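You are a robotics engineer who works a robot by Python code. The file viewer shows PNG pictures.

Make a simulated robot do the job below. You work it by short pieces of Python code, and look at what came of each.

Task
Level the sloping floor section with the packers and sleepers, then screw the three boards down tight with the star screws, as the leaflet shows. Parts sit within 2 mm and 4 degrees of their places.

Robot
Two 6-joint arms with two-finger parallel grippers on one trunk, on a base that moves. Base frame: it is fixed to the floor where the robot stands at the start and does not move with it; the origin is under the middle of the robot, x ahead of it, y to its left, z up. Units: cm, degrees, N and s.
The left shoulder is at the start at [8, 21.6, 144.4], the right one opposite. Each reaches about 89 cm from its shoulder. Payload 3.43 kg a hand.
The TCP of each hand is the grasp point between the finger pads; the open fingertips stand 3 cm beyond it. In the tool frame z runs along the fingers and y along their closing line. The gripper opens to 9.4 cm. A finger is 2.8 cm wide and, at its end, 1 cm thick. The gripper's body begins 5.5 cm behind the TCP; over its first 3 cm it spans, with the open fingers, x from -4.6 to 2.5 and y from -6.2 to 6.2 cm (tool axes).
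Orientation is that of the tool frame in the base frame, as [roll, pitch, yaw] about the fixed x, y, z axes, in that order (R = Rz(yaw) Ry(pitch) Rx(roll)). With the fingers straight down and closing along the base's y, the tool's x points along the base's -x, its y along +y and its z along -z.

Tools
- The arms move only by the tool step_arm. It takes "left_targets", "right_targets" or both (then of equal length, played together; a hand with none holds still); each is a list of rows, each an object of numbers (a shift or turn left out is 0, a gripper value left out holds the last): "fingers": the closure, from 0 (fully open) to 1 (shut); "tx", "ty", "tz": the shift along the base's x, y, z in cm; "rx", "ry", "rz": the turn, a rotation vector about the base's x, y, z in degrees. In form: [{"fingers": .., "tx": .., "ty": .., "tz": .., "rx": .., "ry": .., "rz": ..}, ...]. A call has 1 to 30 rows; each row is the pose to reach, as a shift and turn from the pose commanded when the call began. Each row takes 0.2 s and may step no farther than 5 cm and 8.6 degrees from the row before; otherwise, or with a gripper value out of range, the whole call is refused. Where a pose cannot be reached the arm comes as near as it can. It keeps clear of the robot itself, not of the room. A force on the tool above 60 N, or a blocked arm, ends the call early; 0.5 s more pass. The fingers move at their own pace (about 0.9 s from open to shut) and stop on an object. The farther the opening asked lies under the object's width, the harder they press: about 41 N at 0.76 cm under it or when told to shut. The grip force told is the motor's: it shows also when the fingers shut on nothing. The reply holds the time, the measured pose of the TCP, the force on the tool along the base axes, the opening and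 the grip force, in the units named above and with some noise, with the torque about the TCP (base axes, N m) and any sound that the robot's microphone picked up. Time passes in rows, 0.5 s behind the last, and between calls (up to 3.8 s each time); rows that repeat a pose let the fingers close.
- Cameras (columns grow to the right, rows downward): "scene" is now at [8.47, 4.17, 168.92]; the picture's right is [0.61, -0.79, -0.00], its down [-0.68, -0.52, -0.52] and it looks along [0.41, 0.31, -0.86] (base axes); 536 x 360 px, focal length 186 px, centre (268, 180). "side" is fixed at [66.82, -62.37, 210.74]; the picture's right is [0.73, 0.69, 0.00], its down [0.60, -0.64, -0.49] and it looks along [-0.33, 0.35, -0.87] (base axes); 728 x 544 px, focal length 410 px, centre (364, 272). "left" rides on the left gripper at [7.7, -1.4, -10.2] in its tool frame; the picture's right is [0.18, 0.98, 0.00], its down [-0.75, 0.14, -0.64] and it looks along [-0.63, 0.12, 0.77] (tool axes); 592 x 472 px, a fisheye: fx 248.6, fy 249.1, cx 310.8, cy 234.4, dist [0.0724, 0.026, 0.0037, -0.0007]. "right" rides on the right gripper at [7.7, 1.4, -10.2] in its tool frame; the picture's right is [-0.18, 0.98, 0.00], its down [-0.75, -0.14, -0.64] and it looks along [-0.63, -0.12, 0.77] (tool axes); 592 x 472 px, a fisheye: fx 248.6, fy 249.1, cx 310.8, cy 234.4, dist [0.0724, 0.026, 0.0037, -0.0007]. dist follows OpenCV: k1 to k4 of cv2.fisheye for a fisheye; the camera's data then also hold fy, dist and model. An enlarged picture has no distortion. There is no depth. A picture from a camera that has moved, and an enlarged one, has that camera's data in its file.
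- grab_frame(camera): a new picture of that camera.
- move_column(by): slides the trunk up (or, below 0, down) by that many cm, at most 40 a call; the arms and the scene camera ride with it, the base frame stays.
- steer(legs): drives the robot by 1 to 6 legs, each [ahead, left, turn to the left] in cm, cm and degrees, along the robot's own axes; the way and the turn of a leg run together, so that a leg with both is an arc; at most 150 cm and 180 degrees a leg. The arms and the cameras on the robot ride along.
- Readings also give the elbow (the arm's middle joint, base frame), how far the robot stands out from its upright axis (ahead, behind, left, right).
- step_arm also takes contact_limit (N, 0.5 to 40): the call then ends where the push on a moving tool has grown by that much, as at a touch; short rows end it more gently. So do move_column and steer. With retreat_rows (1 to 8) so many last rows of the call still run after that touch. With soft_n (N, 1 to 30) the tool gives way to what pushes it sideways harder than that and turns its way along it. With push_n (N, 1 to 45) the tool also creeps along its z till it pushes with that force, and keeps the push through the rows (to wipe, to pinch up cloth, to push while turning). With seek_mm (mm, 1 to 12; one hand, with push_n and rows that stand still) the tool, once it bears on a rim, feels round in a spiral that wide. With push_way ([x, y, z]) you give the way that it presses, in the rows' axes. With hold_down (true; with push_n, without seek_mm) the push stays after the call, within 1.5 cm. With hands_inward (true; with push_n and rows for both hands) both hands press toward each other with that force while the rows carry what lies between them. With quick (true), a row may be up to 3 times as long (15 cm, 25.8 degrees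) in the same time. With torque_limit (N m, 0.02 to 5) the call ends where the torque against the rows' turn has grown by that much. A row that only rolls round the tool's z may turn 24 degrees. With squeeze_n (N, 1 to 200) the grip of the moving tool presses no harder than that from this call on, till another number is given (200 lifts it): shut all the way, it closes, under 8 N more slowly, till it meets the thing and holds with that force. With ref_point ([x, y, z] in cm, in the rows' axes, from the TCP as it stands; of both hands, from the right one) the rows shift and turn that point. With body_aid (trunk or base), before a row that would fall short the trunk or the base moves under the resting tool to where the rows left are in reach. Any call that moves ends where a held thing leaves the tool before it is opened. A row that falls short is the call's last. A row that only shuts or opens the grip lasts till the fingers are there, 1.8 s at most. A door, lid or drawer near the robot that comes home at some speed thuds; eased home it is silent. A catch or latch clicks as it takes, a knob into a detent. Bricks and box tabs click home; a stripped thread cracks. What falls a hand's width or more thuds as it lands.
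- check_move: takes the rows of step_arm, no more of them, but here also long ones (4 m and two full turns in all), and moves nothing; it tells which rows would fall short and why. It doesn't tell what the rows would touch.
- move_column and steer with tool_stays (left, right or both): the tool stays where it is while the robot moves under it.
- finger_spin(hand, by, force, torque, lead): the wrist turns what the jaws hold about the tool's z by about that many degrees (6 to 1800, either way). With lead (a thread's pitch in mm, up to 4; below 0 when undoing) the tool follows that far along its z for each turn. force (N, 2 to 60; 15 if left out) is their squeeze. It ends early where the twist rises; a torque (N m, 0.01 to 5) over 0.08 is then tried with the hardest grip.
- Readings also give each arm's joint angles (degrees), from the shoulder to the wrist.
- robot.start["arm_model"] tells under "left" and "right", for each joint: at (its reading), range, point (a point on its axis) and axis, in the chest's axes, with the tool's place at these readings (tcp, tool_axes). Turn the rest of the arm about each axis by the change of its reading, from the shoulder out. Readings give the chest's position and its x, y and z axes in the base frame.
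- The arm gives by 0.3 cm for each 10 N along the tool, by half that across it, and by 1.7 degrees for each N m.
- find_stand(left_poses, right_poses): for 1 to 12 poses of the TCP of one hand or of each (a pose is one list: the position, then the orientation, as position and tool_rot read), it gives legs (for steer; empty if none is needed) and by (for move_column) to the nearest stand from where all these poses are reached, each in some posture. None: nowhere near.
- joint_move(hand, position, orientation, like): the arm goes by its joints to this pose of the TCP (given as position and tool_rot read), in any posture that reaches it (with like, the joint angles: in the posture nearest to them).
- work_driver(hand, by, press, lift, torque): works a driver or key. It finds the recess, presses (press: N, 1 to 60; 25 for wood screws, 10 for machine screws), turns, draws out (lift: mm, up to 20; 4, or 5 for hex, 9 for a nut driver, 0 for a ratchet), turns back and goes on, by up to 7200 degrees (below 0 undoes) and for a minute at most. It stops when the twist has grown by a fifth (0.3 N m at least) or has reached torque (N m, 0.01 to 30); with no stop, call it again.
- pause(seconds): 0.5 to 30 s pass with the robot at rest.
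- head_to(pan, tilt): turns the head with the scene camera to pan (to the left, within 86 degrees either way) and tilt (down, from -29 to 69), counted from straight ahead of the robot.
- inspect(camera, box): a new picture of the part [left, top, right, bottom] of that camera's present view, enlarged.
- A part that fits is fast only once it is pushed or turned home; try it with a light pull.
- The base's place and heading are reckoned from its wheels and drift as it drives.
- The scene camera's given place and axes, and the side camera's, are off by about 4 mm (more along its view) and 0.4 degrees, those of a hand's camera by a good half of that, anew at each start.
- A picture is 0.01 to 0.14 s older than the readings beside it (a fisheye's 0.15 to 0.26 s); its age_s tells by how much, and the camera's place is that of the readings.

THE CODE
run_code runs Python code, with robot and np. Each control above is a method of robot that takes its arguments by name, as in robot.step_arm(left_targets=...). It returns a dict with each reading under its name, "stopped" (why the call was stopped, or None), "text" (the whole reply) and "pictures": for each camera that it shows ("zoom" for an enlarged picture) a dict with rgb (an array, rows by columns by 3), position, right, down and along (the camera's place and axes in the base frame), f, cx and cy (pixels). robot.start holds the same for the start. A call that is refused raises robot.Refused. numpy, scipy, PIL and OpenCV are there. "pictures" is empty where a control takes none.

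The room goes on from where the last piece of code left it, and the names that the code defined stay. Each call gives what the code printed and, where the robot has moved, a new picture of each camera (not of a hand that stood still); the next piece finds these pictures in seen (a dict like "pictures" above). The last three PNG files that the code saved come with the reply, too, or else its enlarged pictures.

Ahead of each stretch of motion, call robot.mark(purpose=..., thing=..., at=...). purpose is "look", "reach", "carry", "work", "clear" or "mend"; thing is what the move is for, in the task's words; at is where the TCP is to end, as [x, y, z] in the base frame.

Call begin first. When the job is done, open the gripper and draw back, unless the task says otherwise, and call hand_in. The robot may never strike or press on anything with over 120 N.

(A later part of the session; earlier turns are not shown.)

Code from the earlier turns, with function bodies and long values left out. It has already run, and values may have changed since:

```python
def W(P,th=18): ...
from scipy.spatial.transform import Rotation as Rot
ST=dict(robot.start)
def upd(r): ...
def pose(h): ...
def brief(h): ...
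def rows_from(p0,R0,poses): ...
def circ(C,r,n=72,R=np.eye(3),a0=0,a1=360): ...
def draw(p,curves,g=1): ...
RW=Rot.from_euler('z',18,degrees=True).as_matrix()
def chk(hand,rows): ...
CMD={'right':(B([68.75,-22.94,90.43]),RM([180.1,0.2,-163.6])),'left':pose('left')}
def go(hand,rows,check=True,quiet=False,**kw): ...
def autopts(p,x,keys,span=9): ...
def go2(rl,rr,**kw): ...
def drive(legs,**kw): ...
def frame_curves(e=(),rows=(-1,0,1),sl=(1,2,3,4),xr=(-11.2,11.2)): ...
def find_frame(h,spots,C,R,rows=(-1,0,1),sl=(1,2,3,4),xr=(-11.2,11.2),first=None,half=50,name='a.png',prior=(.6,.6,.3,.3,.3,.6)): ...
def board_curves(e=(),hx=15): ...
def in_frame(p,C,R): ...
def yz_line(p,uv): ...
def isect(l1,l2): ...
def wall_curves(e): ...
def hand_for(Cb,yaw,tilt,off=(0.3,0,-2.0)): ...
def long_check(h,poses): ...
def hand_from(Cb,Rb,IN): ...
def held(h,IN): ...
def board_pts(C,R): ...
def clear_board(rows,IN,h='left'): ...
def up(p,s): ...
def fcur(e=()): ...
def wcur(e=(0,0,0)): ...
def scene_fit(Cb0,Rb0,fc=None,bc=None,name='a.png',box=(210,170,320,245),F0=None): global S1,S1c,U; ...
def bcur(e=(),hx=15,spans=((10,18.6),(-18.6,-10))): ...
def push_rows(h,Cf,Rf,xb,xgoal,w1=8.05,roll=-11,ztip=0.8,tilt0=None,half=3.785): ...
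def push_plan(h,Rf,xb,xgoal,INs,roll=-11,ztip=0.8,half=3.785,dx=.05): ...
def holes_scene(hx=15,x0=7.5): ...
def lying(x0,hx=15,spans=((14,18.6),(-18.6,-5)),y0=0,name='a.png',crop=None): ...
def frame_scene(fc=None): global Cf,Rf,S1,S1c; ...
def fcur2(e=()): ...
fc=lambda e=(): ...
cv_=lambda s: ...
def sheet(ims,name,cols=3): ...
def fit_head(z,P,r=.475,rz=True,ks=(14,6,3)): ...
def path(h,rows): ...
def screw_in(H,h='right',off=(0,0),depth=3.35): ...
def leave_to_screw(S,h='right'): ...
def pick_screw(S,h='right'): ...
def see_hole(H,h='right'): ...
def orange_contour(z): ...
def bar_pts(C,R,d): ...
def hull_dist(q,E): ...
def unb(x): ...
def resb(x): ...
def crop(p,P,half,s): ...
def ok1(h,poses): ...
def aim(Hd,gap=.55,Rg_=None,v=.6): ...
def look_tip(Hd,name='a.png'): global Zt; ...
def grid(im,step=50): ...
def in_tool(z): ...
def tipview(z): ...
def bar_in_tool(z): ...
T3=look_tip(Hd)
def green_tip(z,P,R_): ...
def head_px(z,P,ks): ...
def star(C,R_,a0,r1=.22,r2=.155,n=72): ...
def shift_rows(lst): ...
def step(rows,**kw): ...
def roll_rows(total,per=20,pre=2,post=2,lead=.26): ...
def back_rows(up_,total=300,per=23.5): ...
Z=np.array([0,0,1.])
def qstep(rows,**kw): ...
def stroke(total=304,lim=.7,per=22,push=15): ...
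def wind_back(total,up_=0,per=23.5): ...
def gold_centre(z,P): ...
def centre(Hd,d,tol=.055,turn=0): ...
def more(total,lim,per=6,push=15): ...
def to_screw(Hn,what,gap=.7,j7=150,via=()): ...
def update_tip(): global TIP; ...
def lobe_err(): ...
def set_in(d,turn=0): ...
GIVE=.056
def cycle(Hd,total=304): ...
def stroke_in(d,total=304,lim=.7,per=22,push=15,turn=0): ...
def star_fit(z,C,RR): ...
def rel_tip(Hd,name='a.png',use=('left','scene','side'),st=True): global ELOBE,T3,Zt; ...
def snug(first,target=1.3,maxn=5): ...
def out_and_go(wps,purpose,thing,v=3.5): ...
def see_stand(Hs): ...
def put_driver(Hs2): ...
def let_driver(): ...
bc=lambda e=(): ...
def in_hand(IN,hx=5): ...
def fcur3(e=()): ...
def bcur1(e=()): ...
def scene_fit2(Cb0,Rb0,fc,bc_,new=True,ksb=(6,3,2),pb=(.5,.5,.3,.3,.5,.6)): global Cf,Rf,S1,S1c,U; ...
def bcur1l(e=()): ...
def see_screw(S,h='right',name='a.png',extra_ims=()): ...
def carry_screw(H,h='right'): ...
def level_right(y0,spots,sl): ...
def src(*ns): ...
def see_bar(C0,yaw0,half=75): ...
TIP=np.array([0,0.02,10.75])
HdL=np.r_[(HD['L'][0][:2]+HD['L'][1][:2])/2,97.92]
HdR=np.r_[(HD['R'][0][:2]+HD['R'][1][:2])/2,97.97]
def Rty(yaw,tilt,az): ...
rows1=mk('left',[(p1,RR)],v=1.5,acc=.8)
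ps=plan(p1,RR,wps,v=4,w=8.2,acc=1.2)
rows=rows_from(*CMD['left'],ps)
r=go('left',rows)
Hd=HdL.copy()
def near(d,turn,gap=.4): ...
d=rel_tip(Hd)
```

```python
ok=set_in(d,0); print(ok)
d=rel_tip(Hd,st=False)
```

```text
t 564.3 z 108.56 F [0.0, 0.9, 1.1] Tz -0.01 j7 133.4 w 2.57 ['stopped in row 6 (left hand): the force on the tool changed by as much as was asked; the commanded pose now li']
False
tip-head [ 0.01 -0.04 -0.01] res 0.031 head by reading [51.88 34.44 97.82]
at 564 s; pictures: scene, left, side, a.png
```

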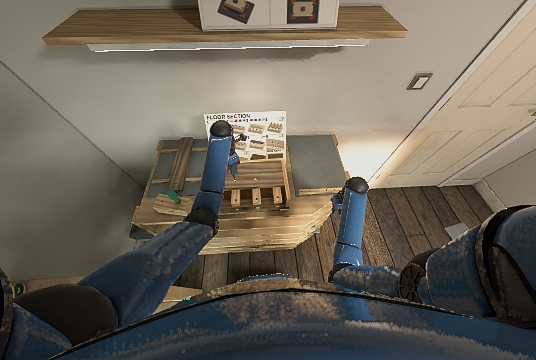

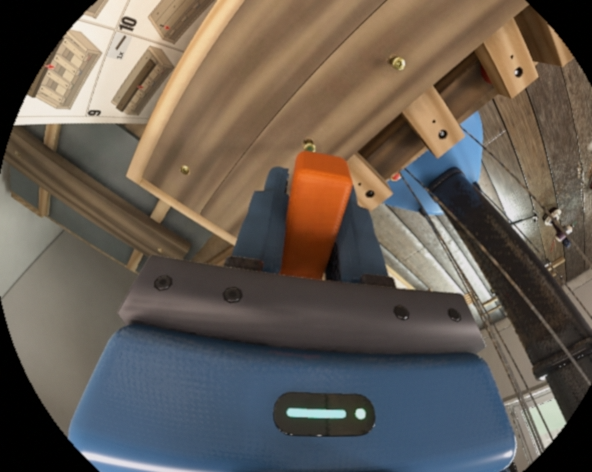

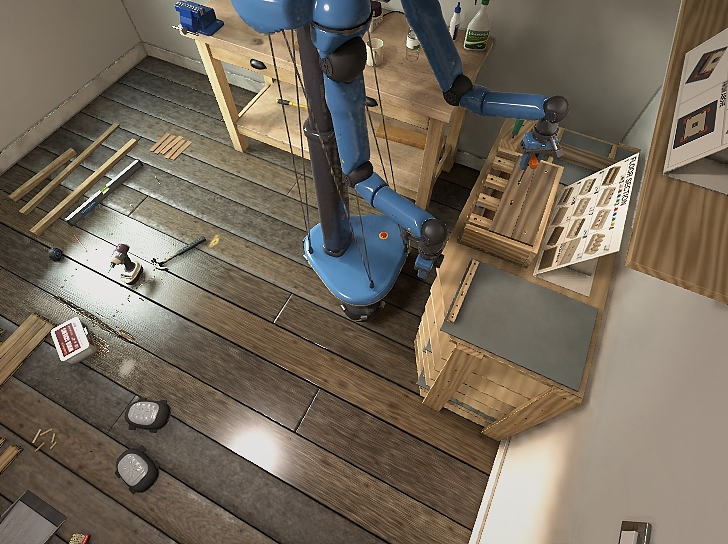

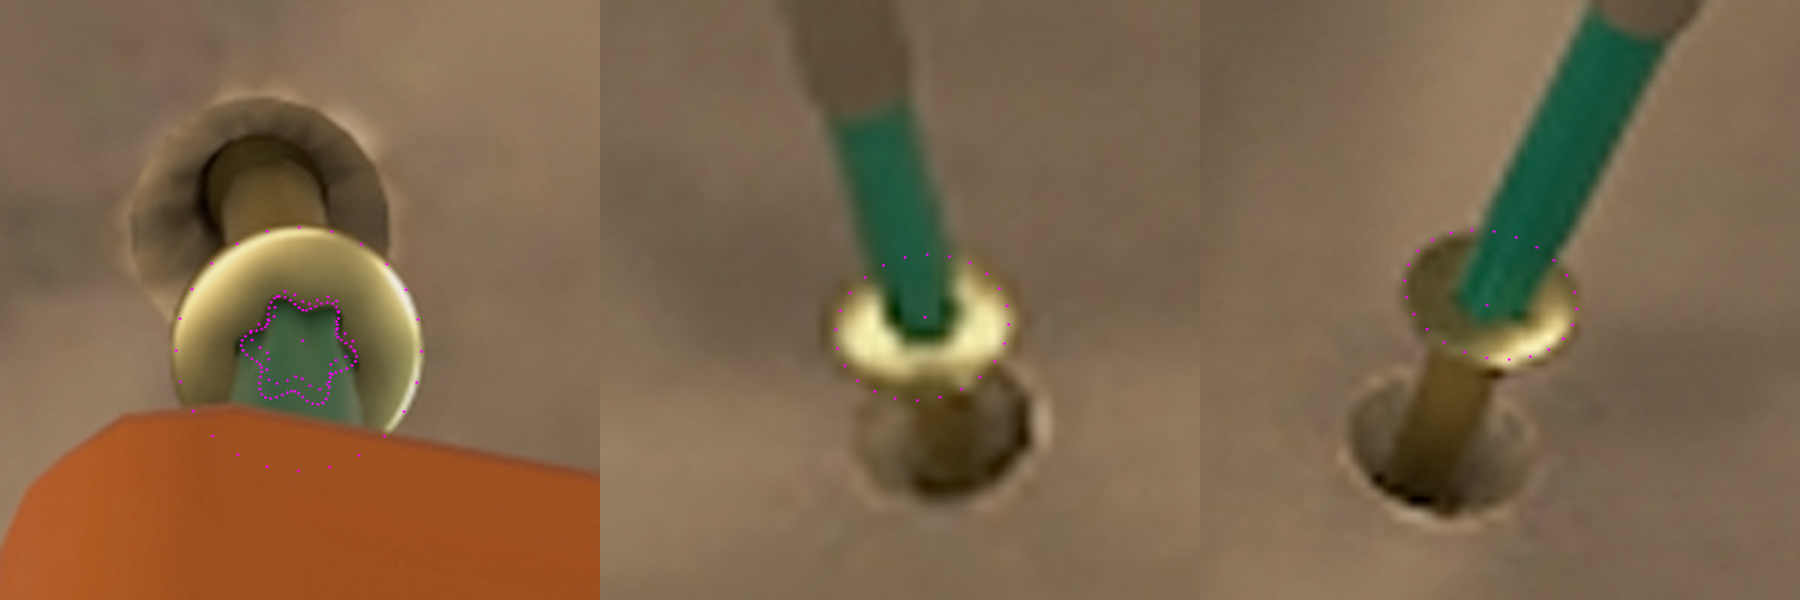

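```python
r=stroke(total=284,push=20,lim=.6)
Hd=Hd-Z*.2
d=rel_tip(Hd,st=False)
```

```text
t 568.3 z 108.17 F [-1.9, 2.0, 18.5] Tz 0.17 j7 -150.2 w 2.57 []
tip-head [ 0.07 -0.04 -0.04] res 0.19 head by reading [52.09 34.46 97.46]
at 568 s; pictures: scene, left, side, a.png
```

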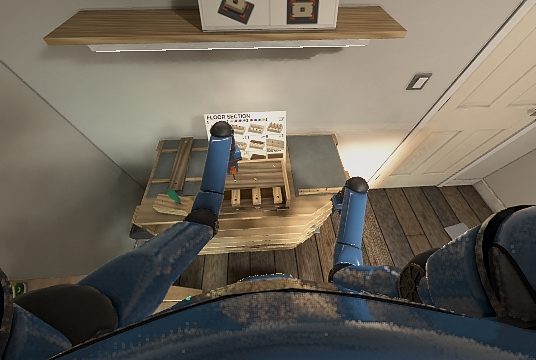

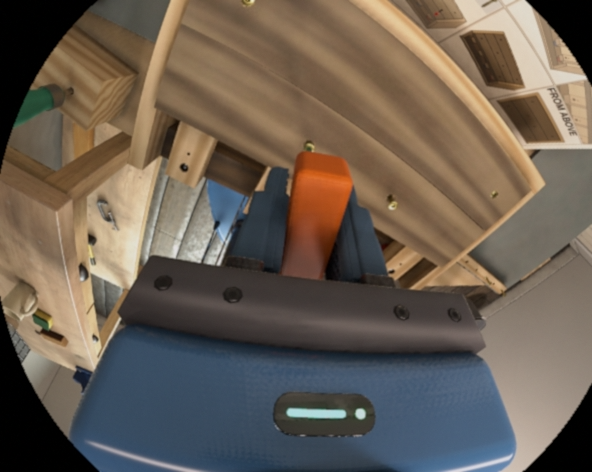

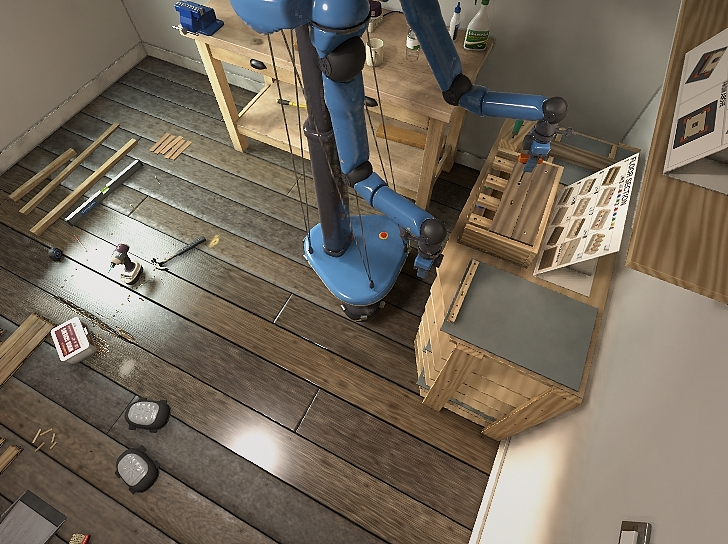

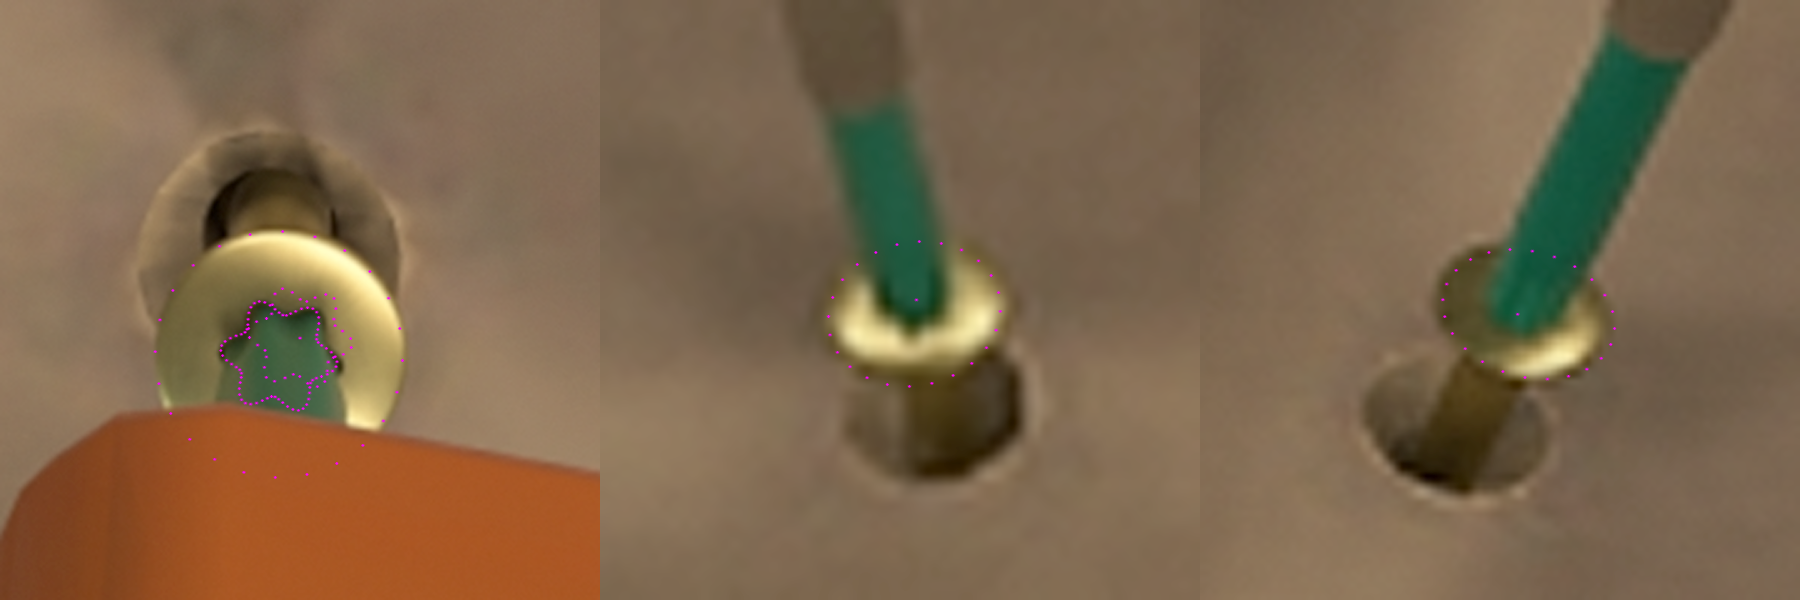

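```python
for k in range(2):
    d,e=cycle(Hd)
    r=stroke_in(d,lim=.6,turn=e*.7); Hd=Hd-Z*.225
    if r['stopped']: break
d=rel_tip(Hd,st=False)
```

```text
t 572.3 z 108.73 F [-0.2, -0.2, -0.5] Tz -0.01 j7 153.2 w 2.57 []
   tip in tool [ 0.    0.01 10.75]
tip-head [-0.05 -0.09  0.38] res 0.135 head by reading [52.06 34.38 97.6 ] lobe turn -9 score 2.58
   lobe turn -2.0 contrast 1.34
  t 576.7 z 107.92 F [-1.6, 1.0, 13.1] Tz 0.18 j7 -150.1 w 2.57 []
  t 580.6 z 108.65 F [0.8, -0.4, -0.7] Tz 0.0 j7 153.4 w 2.57 []
   tip in tool [ 0.    0.01 10.75]
tip-head [-0.05 -0.05  0.5 ] res 0.041 head by reading [52.17 34.54 97.4 ] lobe turn -2 score 2.51
   lobe turn -2.0 contrast 1.18
  t 585.0 z 107.79 F [-2.3, 0.2, 12.6] Tz 0.28 j7 -150.2 w 2.57 []
tip-head [ 0.06  0.   -0.02] res 0.124 head by reading [52.04 34.47 97.06]
at 585 s; pictures: scene, left, side, a.png
```

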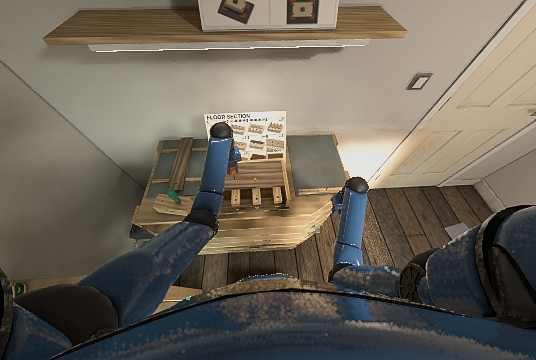

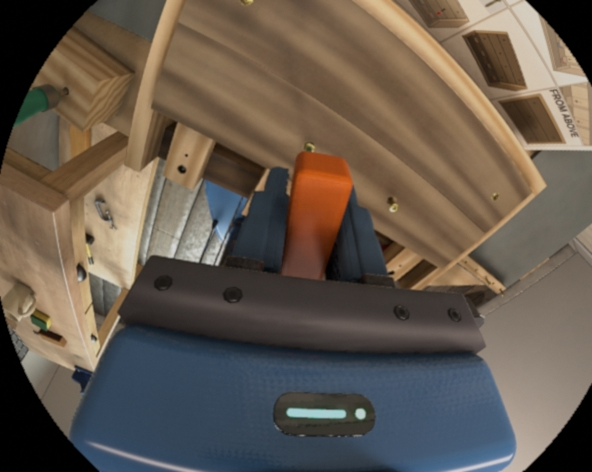

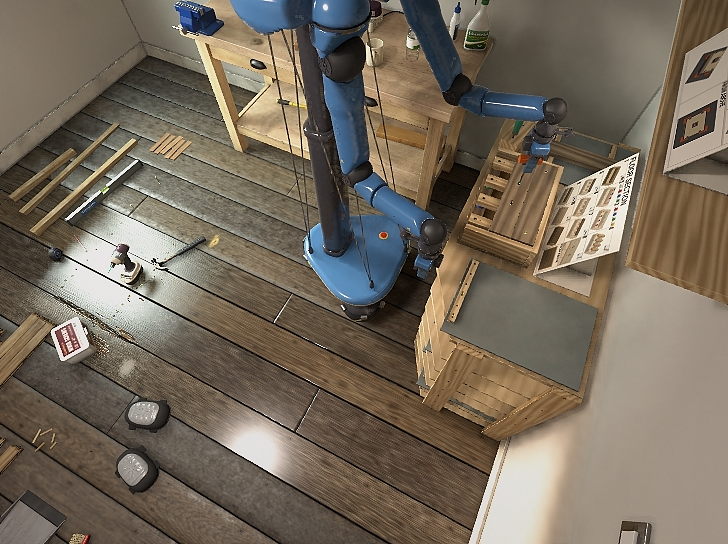

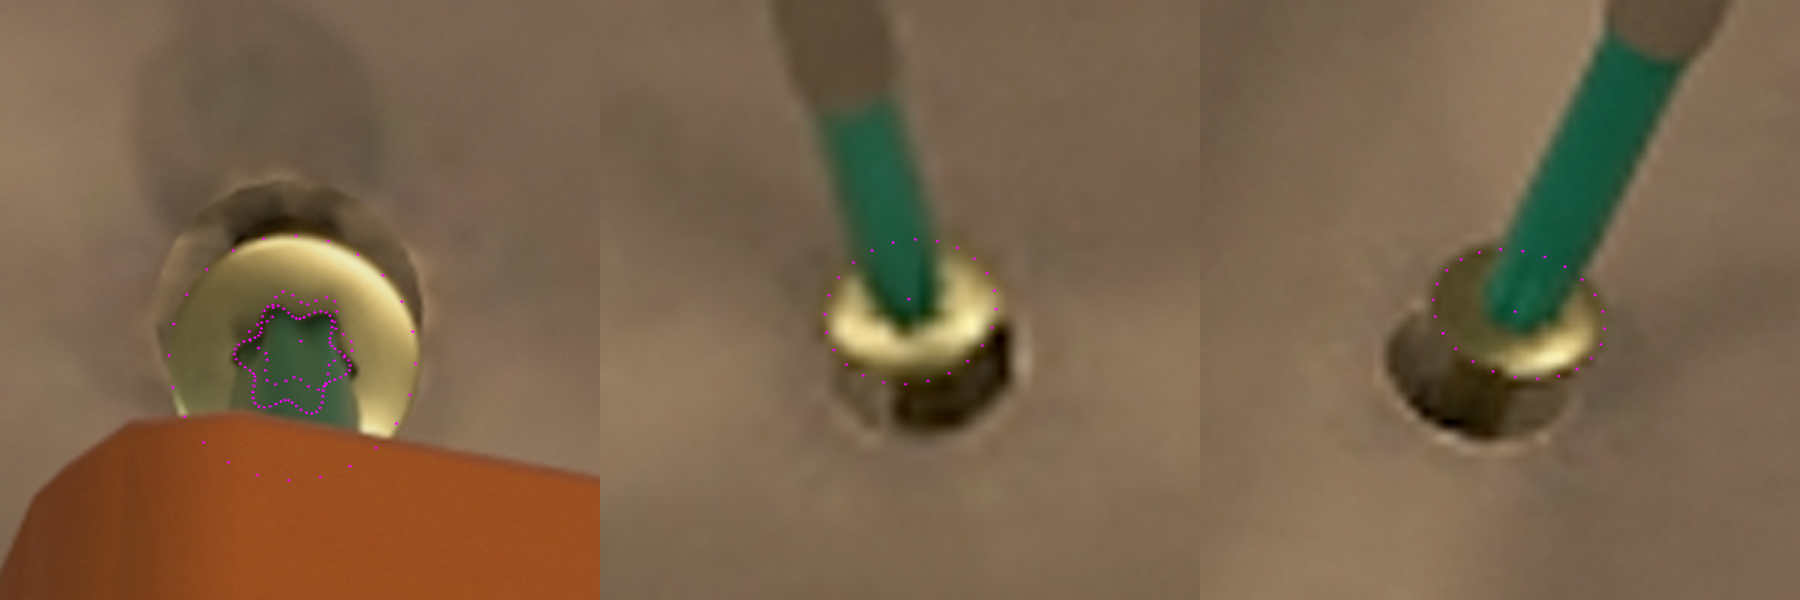

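```python
d,e=cycle(Hd)
r=stroke_in(d,lim=.6,turn=e*.7); Hd=Hd-Z*.225
d,e=cycle(Hd)
def proud(Hd,name='b.png'):
    """height of the head over the countersink's rim, from the side and left cameras"""
    out=[];ims=[]
    for z in (T3[0],T3[2]):
        C=gold_centre(z,Hd if z is T3[2] else np.r_[(pose('left')[0]+pose('left')[1]@TIP)[:2],Hd[2]])
        ims.append(draw(z,[circ(C,.465,24)]+[circ(C-Z*h,.515,40) for h in(.2,.4)],.8))
    sheet(ims,name)
proud(Hd); print(W(Hd))
```

```text
t 588.9 z 108.36 F [0.3, -0.5, -0.1] Tz -0.03 j7 152.9 w 2.57 []
   tip in tool [ 0.01  0.01 10.75]
tip-head [-0.02  0.1   0.35] res 0.027 head by reading [52.12 34.48 97.26] lobe turn 2 score 2.93
   lobe turn -1.0 contrast 1.16
  t 594.3 z 107.56 F [-1.8, 0.9, 15.2] Tz 0.34 j7 -149.8 w 2.57 []
  t 598.2 z 108.11 F [0.8, -0.2, 0.0] Tz -0.01 j7 153.3 w 2.57 []
   tip in tool [ 0.01  0.   10.75]
tip-head [-0.03  0.06  0.4 ] res 0.033 head by reading [52.17 34.39 96.96] lobe turn 5 score 2.60
   lobe turn -3.0 contrast 1.22
[52.03 34.45 97.05]
at 598 s; pictures: scene, left, side, a.png, b.png
```

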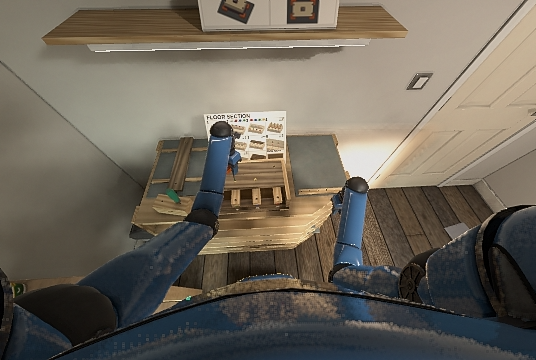

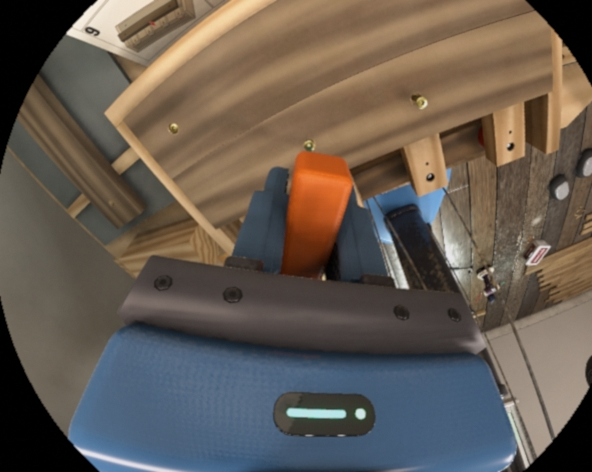

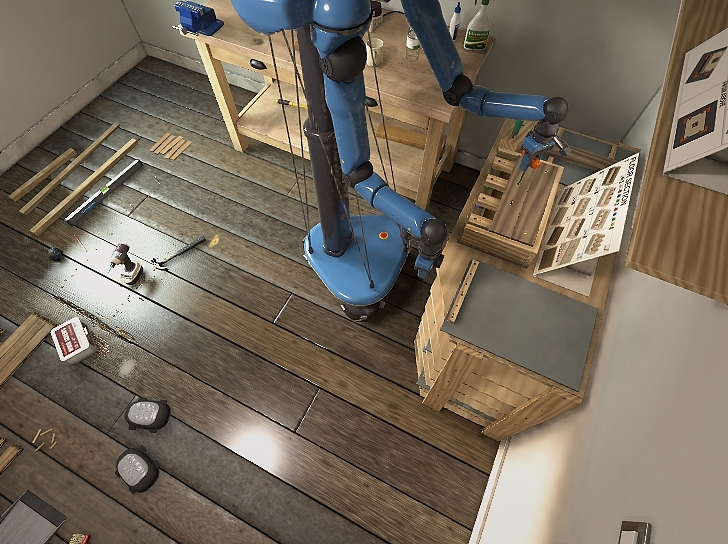

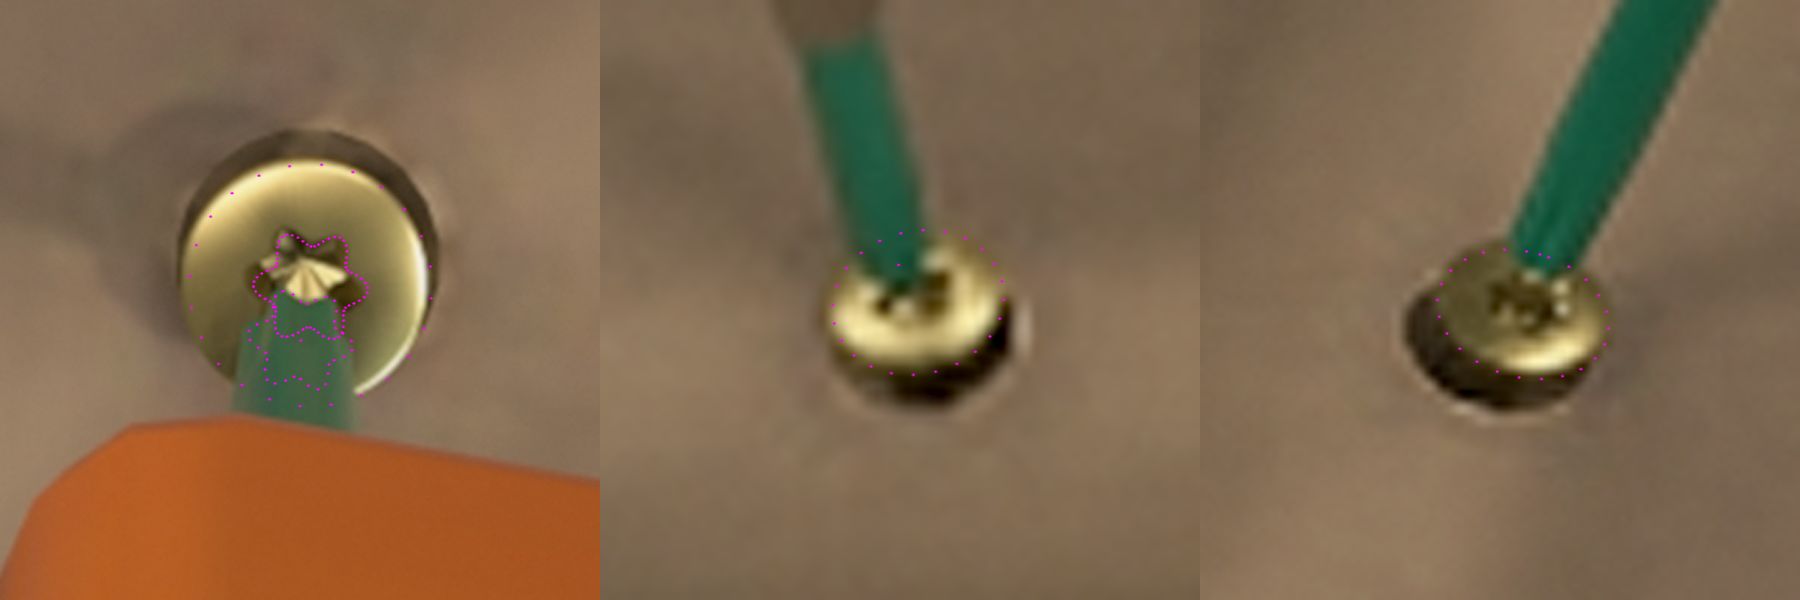

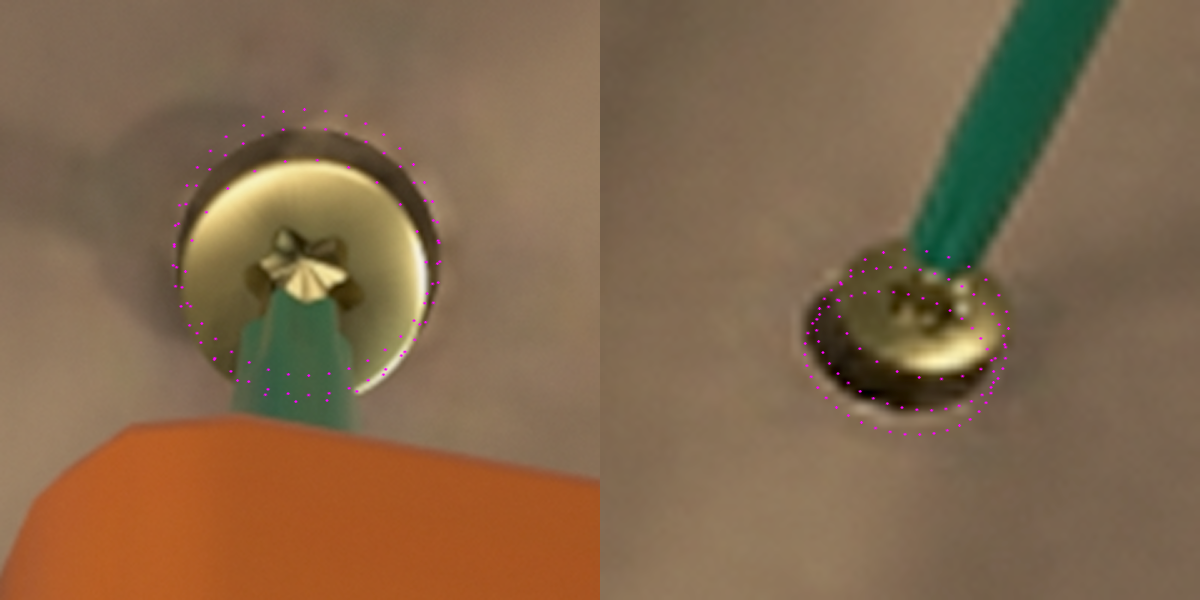

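```python
r=stroke_in(d,lim=.6,turn=e*.5); Hd=Hd-Z*.225
assert ST['left_ft_torque'][2]<.6
d,e=cycle(Hd,244)
```

```text
t 603.8 z 107.21 F [-2.2, 0.6, 14.0] Tz 0.38 j7 -150.0 w 2.57 []
  t 607.0 z 107.86 F [-0.5, -0.3, -1.1] Tz 0.01 j7 93.1 w 2.57 []
   tip in tool [ 0.01  0.   10.75]
tip-head [ 0.08 -0.04  0.5 ] res 0.033 head by reading [52.17 34.45 96.62] lobe turn -7 score 2.91
   lobe turn 2.0 contrast 1.26
at 607 s; pictures: scene, left, side, a.png
```

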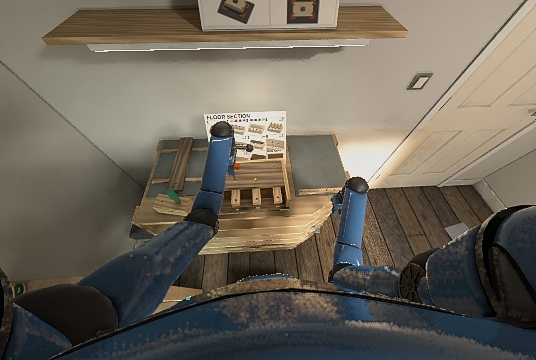

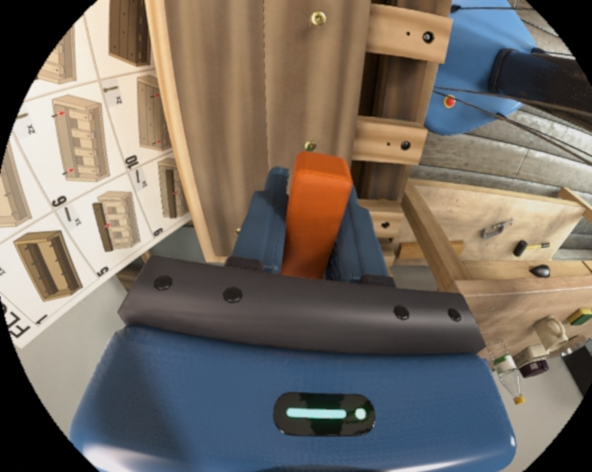

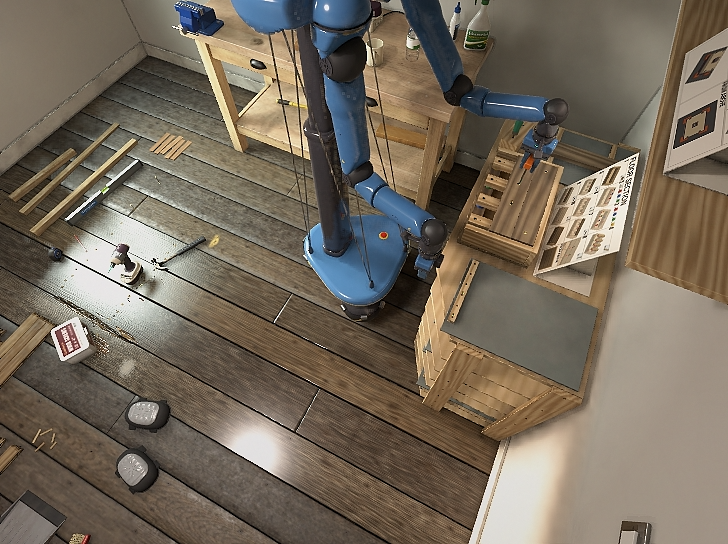

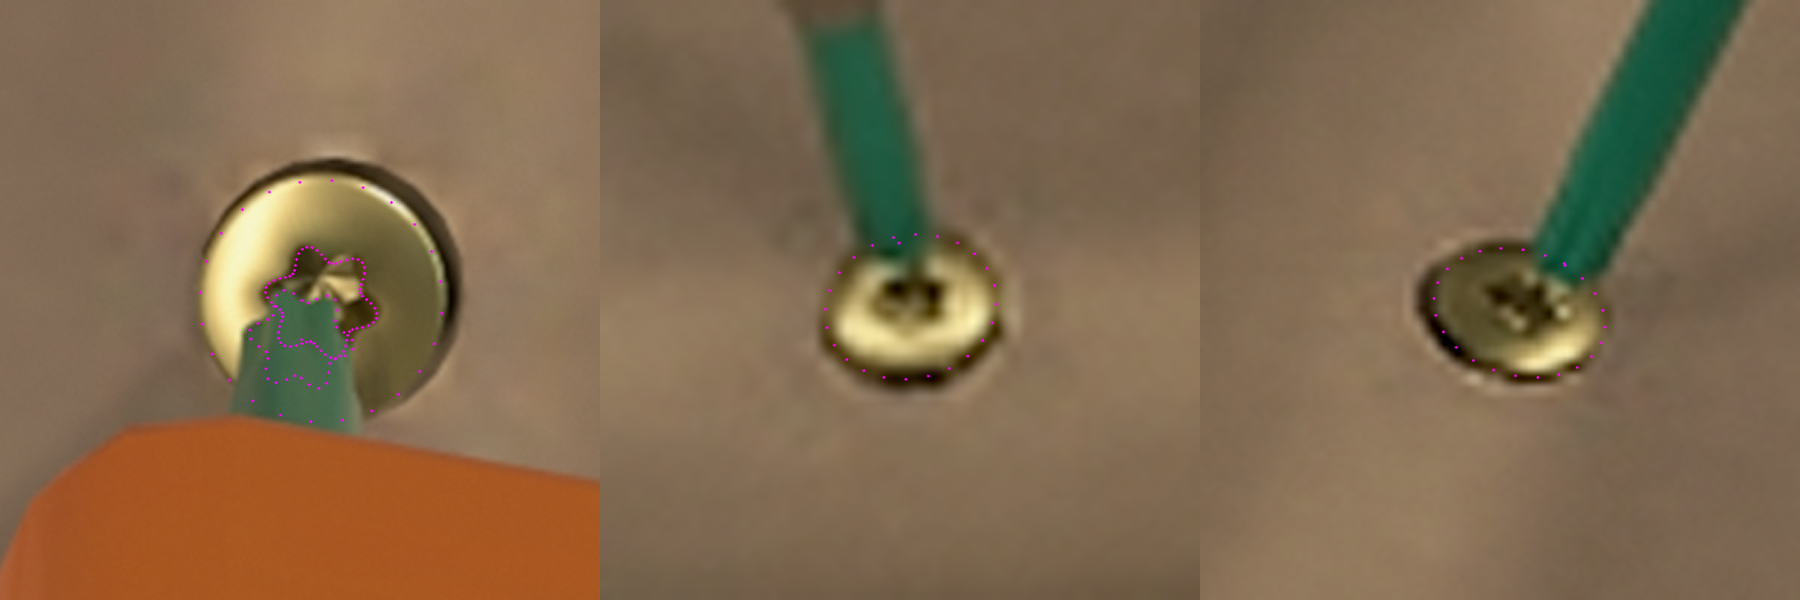

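```python
r=stroke_in(d,total=148,lim=.62,per=6,turn=0); print(r['stopped'])
```

```text
t 613.5 z 107.12 F [-2.8, -0.5, 14.5] Tz 0.46 j7 -53.8 w 2.57 []
None
at 613 s; pictures: scene, left, side
```

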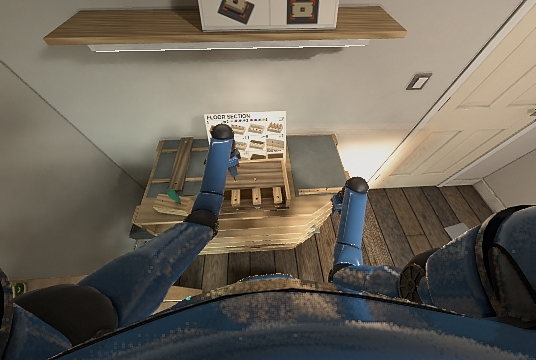

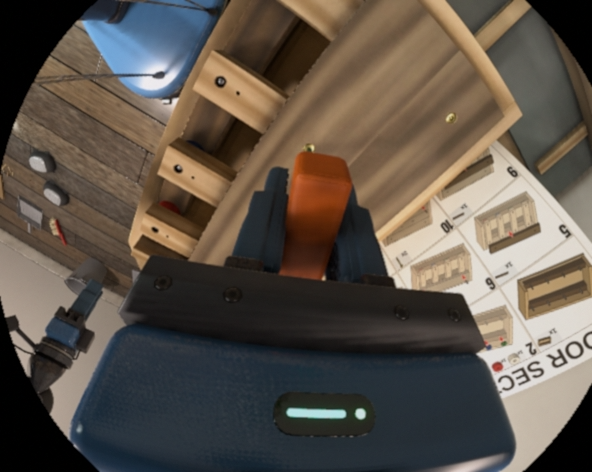

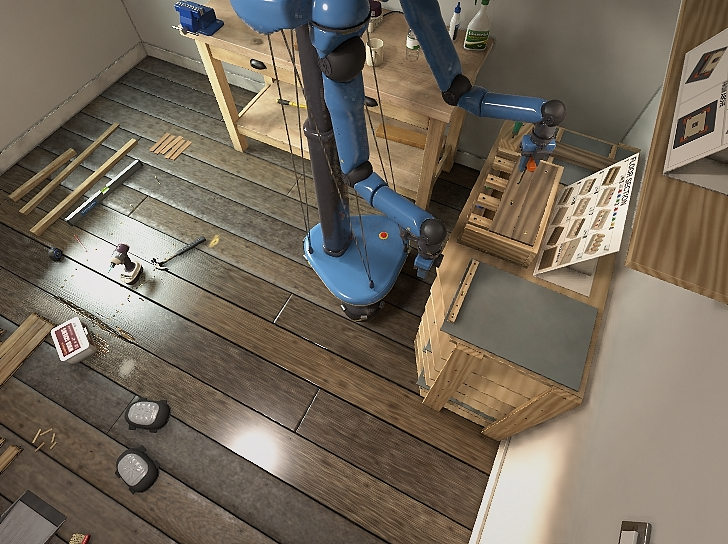

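```python
r=more(70,.3,per=5)
T=ST['left_ft_torque'][2]
if r['stopped']: print(snug(float(np.clip((1.3-T)/.035,4,16))))
d=rel_tip(Hd-Z*.1,st=False)
```

```text
t 615.1 z 107.22 F [-4.1, -1.1, 3.7] Tz -0.02 j7 -75.3 w 2.57 ['stopped in row 6 (left hand): the torque grew by the amount asked; the commanded pose is now the measured one']
    stopped in row 6 (left hand): the torque grew by the amount asked; the commanded pose is now the measured one
  t 616.5 z 107.21 F [-1.2, -0.8, 14.2] Tz 1.23 j7 -88.7 w 2.6 []
  t 617.4 z 107.15 F [-3.5, -0.8, 14.9] Tz 1.42 j7 -92.6 w 2.59 []
[(16.0, 1.23), (4.0, 1.42)]
tip-head [ 0.07  0.03 -0.04] res 0.055 head by reading [52.03 34.44 96.44]
at 617 s; pictures: scene, left, side, a.png
```

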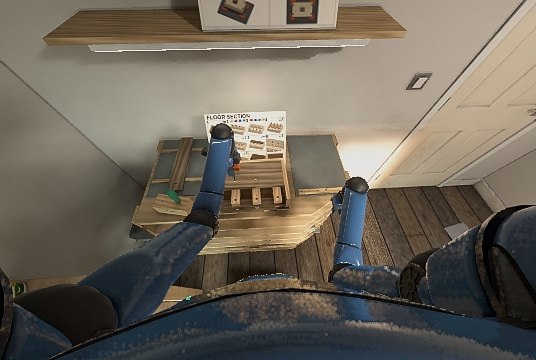

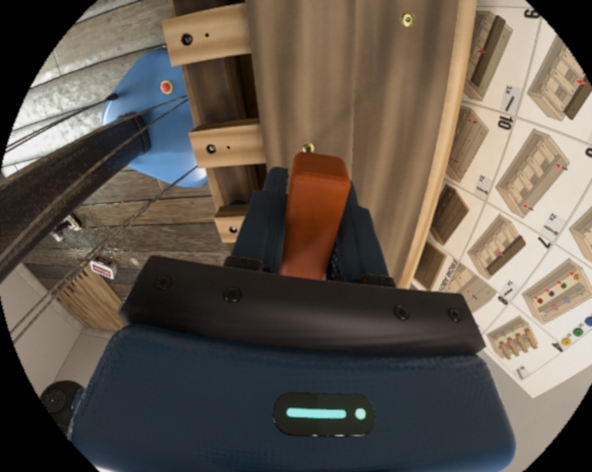

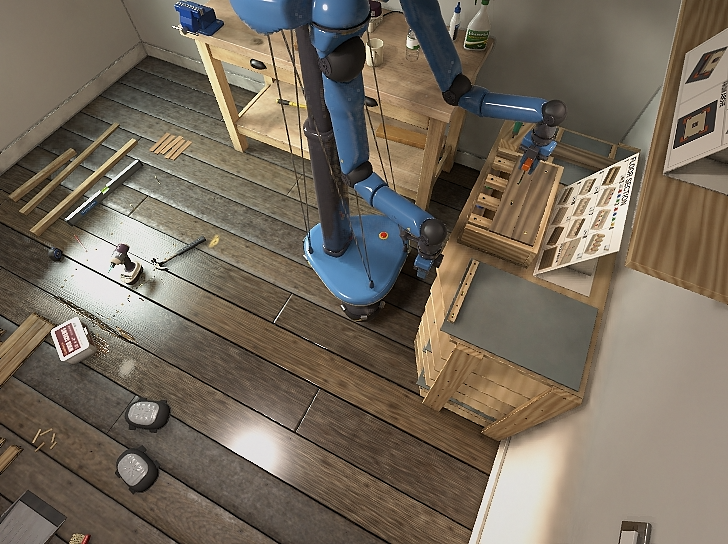

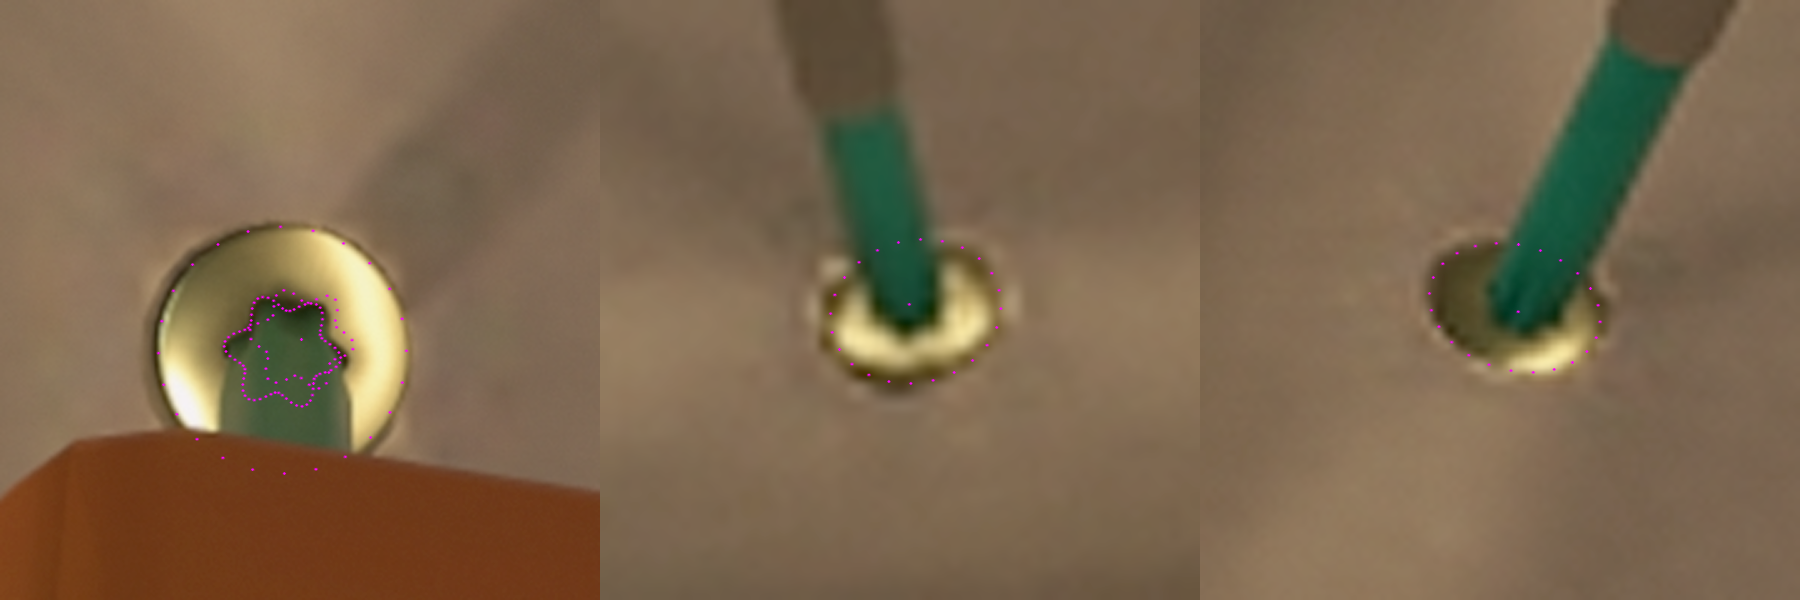

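```python
TIP=np.array([TIP[0],TIP[1],10.65])
def hop(Hn,what,gap=.8,j7=150):
    pp,RR=pose('left'); F=ST['left_ft_force'][2]; T=ST['left_ft_torque'][2]
    sh=W(np.array(ST['chest position']))[:2]+[8.0,21.6]
    azf=lambda P:np.degrees(np.arctan2(*(W(P)[:2]-sh)[::-1]))
    turn=j7-ST['left_joint angles'][6]+azf(Hn)-azf(pp)
    R1=Rot.from_euler('z',turn,degrees=True).as_matrix()@RR
    p1=Hn+Z*gap-R1@TIP; g=GIVE*F; a0=3.5*T; D=p1-pp; turn+=1.9*T
    lst=[(Z*g*.4,a0*.7),(Z*(g+.05),a0),(Z*(g+.6),a0)]
    n=max(int(np.ceil((turn-a0)/22)),int(np.ceil(np.hypot(*D[:2])/2.4))+2)
    for i in range(1,n+1):
        s=i/n; u=s*s*(3-2*s)
        lst.append((np.r_[D[:2]*u,g+.6+(D[2]-.6)*min(1,s*2.5)],a0+(turn-a0)*s))
    lst+=[lst[-1]]*2; rows=shift_rows(lst); print(len(rows),'rows; turn',round(turn))
    t=chk('left',rows); assert 'every row' in t,t
    robot.mark(purpose='carry',thing='T-handle star driver, to '+what,at=p1.tolist())
    return qstep(rows)
Hd=HdR+np.r_[RW[:2,:2]@[.08,0],0]
try:
    hop(Hd,"the middle board's right screw")
    update_tip(); d=rel_tip(Hd)
except robot.Refused as e: print('refused',e)
```

```text
16 rows; turn 235
refused row 4 steps farther than a row can; nothing moved
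at 617 s; pictures: scene, side
```

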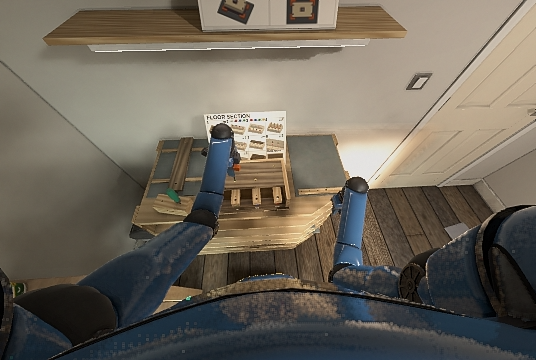

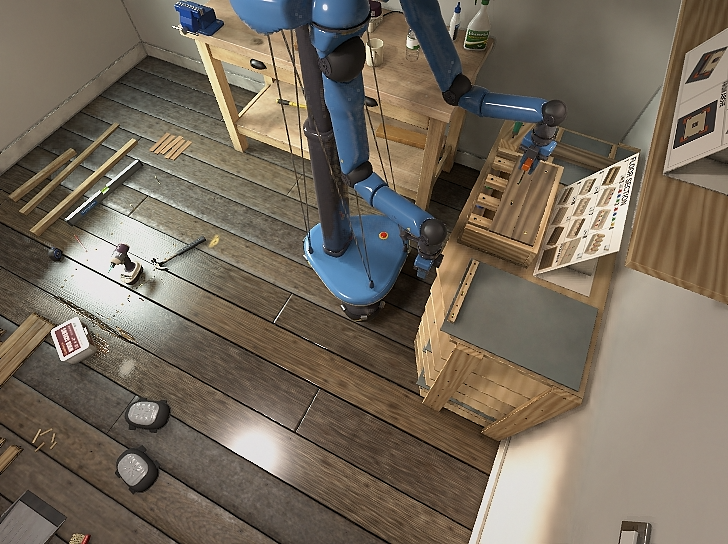

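```python
def hop(Hn,what,gap=.8,j7=150):
    pp,RR=pose('left'); F=ST['left_ft_force'][2]; T=ST['left_ft_torque'][2]
    sh=W(np.array(ST['chest position']))[:2]+[8.0,21.6]
    azf=lambda P:np.degrees(np.arctan2(*(W(P)[:2]-sh)[::-1]))
    turn=j7-ST['left_joint angles'][6]+azf(Hn)-azf(pp)
    R1=Rot.from_euler('z',turn,degrees=True).as_matrix()@RR
    p1=Hn+Z*gap-R1@TIP; g=GIVE*F; a0=3.5*T; D=p1-pp; turn+=1.9*T
    lst=[(Z*g*.4,a0*.7),(Z*(g+.05),a0),(Z*(g+.6),a0)]
    k=0
    while 3+k+np.ceil((turn-a0-23*k)/8.4)+2>28: k+=1
    lst+=[(Z*(g+.6),a0+23*(i+1)) for i in range(k)]; a0+=23*k
    n=max(int(np.ceil((turn-a0)/8.4)),int(np.ceil(np.hypot(*D[:2])/2.4))+2)
    for i in range(1,n+1):
        s=i/n; u=s*s*(3-2*s)
        lst.append((np.r_[D[:2]*u,g+.6+(D[2]-.6)*min(1,s*2.5)],a0+(turn-a0)*s))
    lst+=[lst[-1]]*2; rows=shift_rows(lst); print(len(rows),'rows; turn',round(turn),k)
    t=chk('left',rows); assert 'every row' in t,t
    robot.mark(purpose='carry',thing='T-handle star driver, to '+what,at=p1.tolist())
    return qstep(rows)
hop(Hd,"the middle board's right screw")
update_tip(); d=rel_tip(Hd)
```

```text
28 rows; turn 235 3
  t 623.1 z 109.63 F [0.3, 0.2, -0.2] Tz -0.02 j7 150.2 w 2.56 []
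   tip in tool [ 0.05 -0.01 10.65]
tip-head [ 0.25 -0.09  0.86] res 0.037 head by reading [51.91 24.43 98.12] lobe turn -16 score 2.10
at 623 s; pictures: scene, left, side, a.png
```

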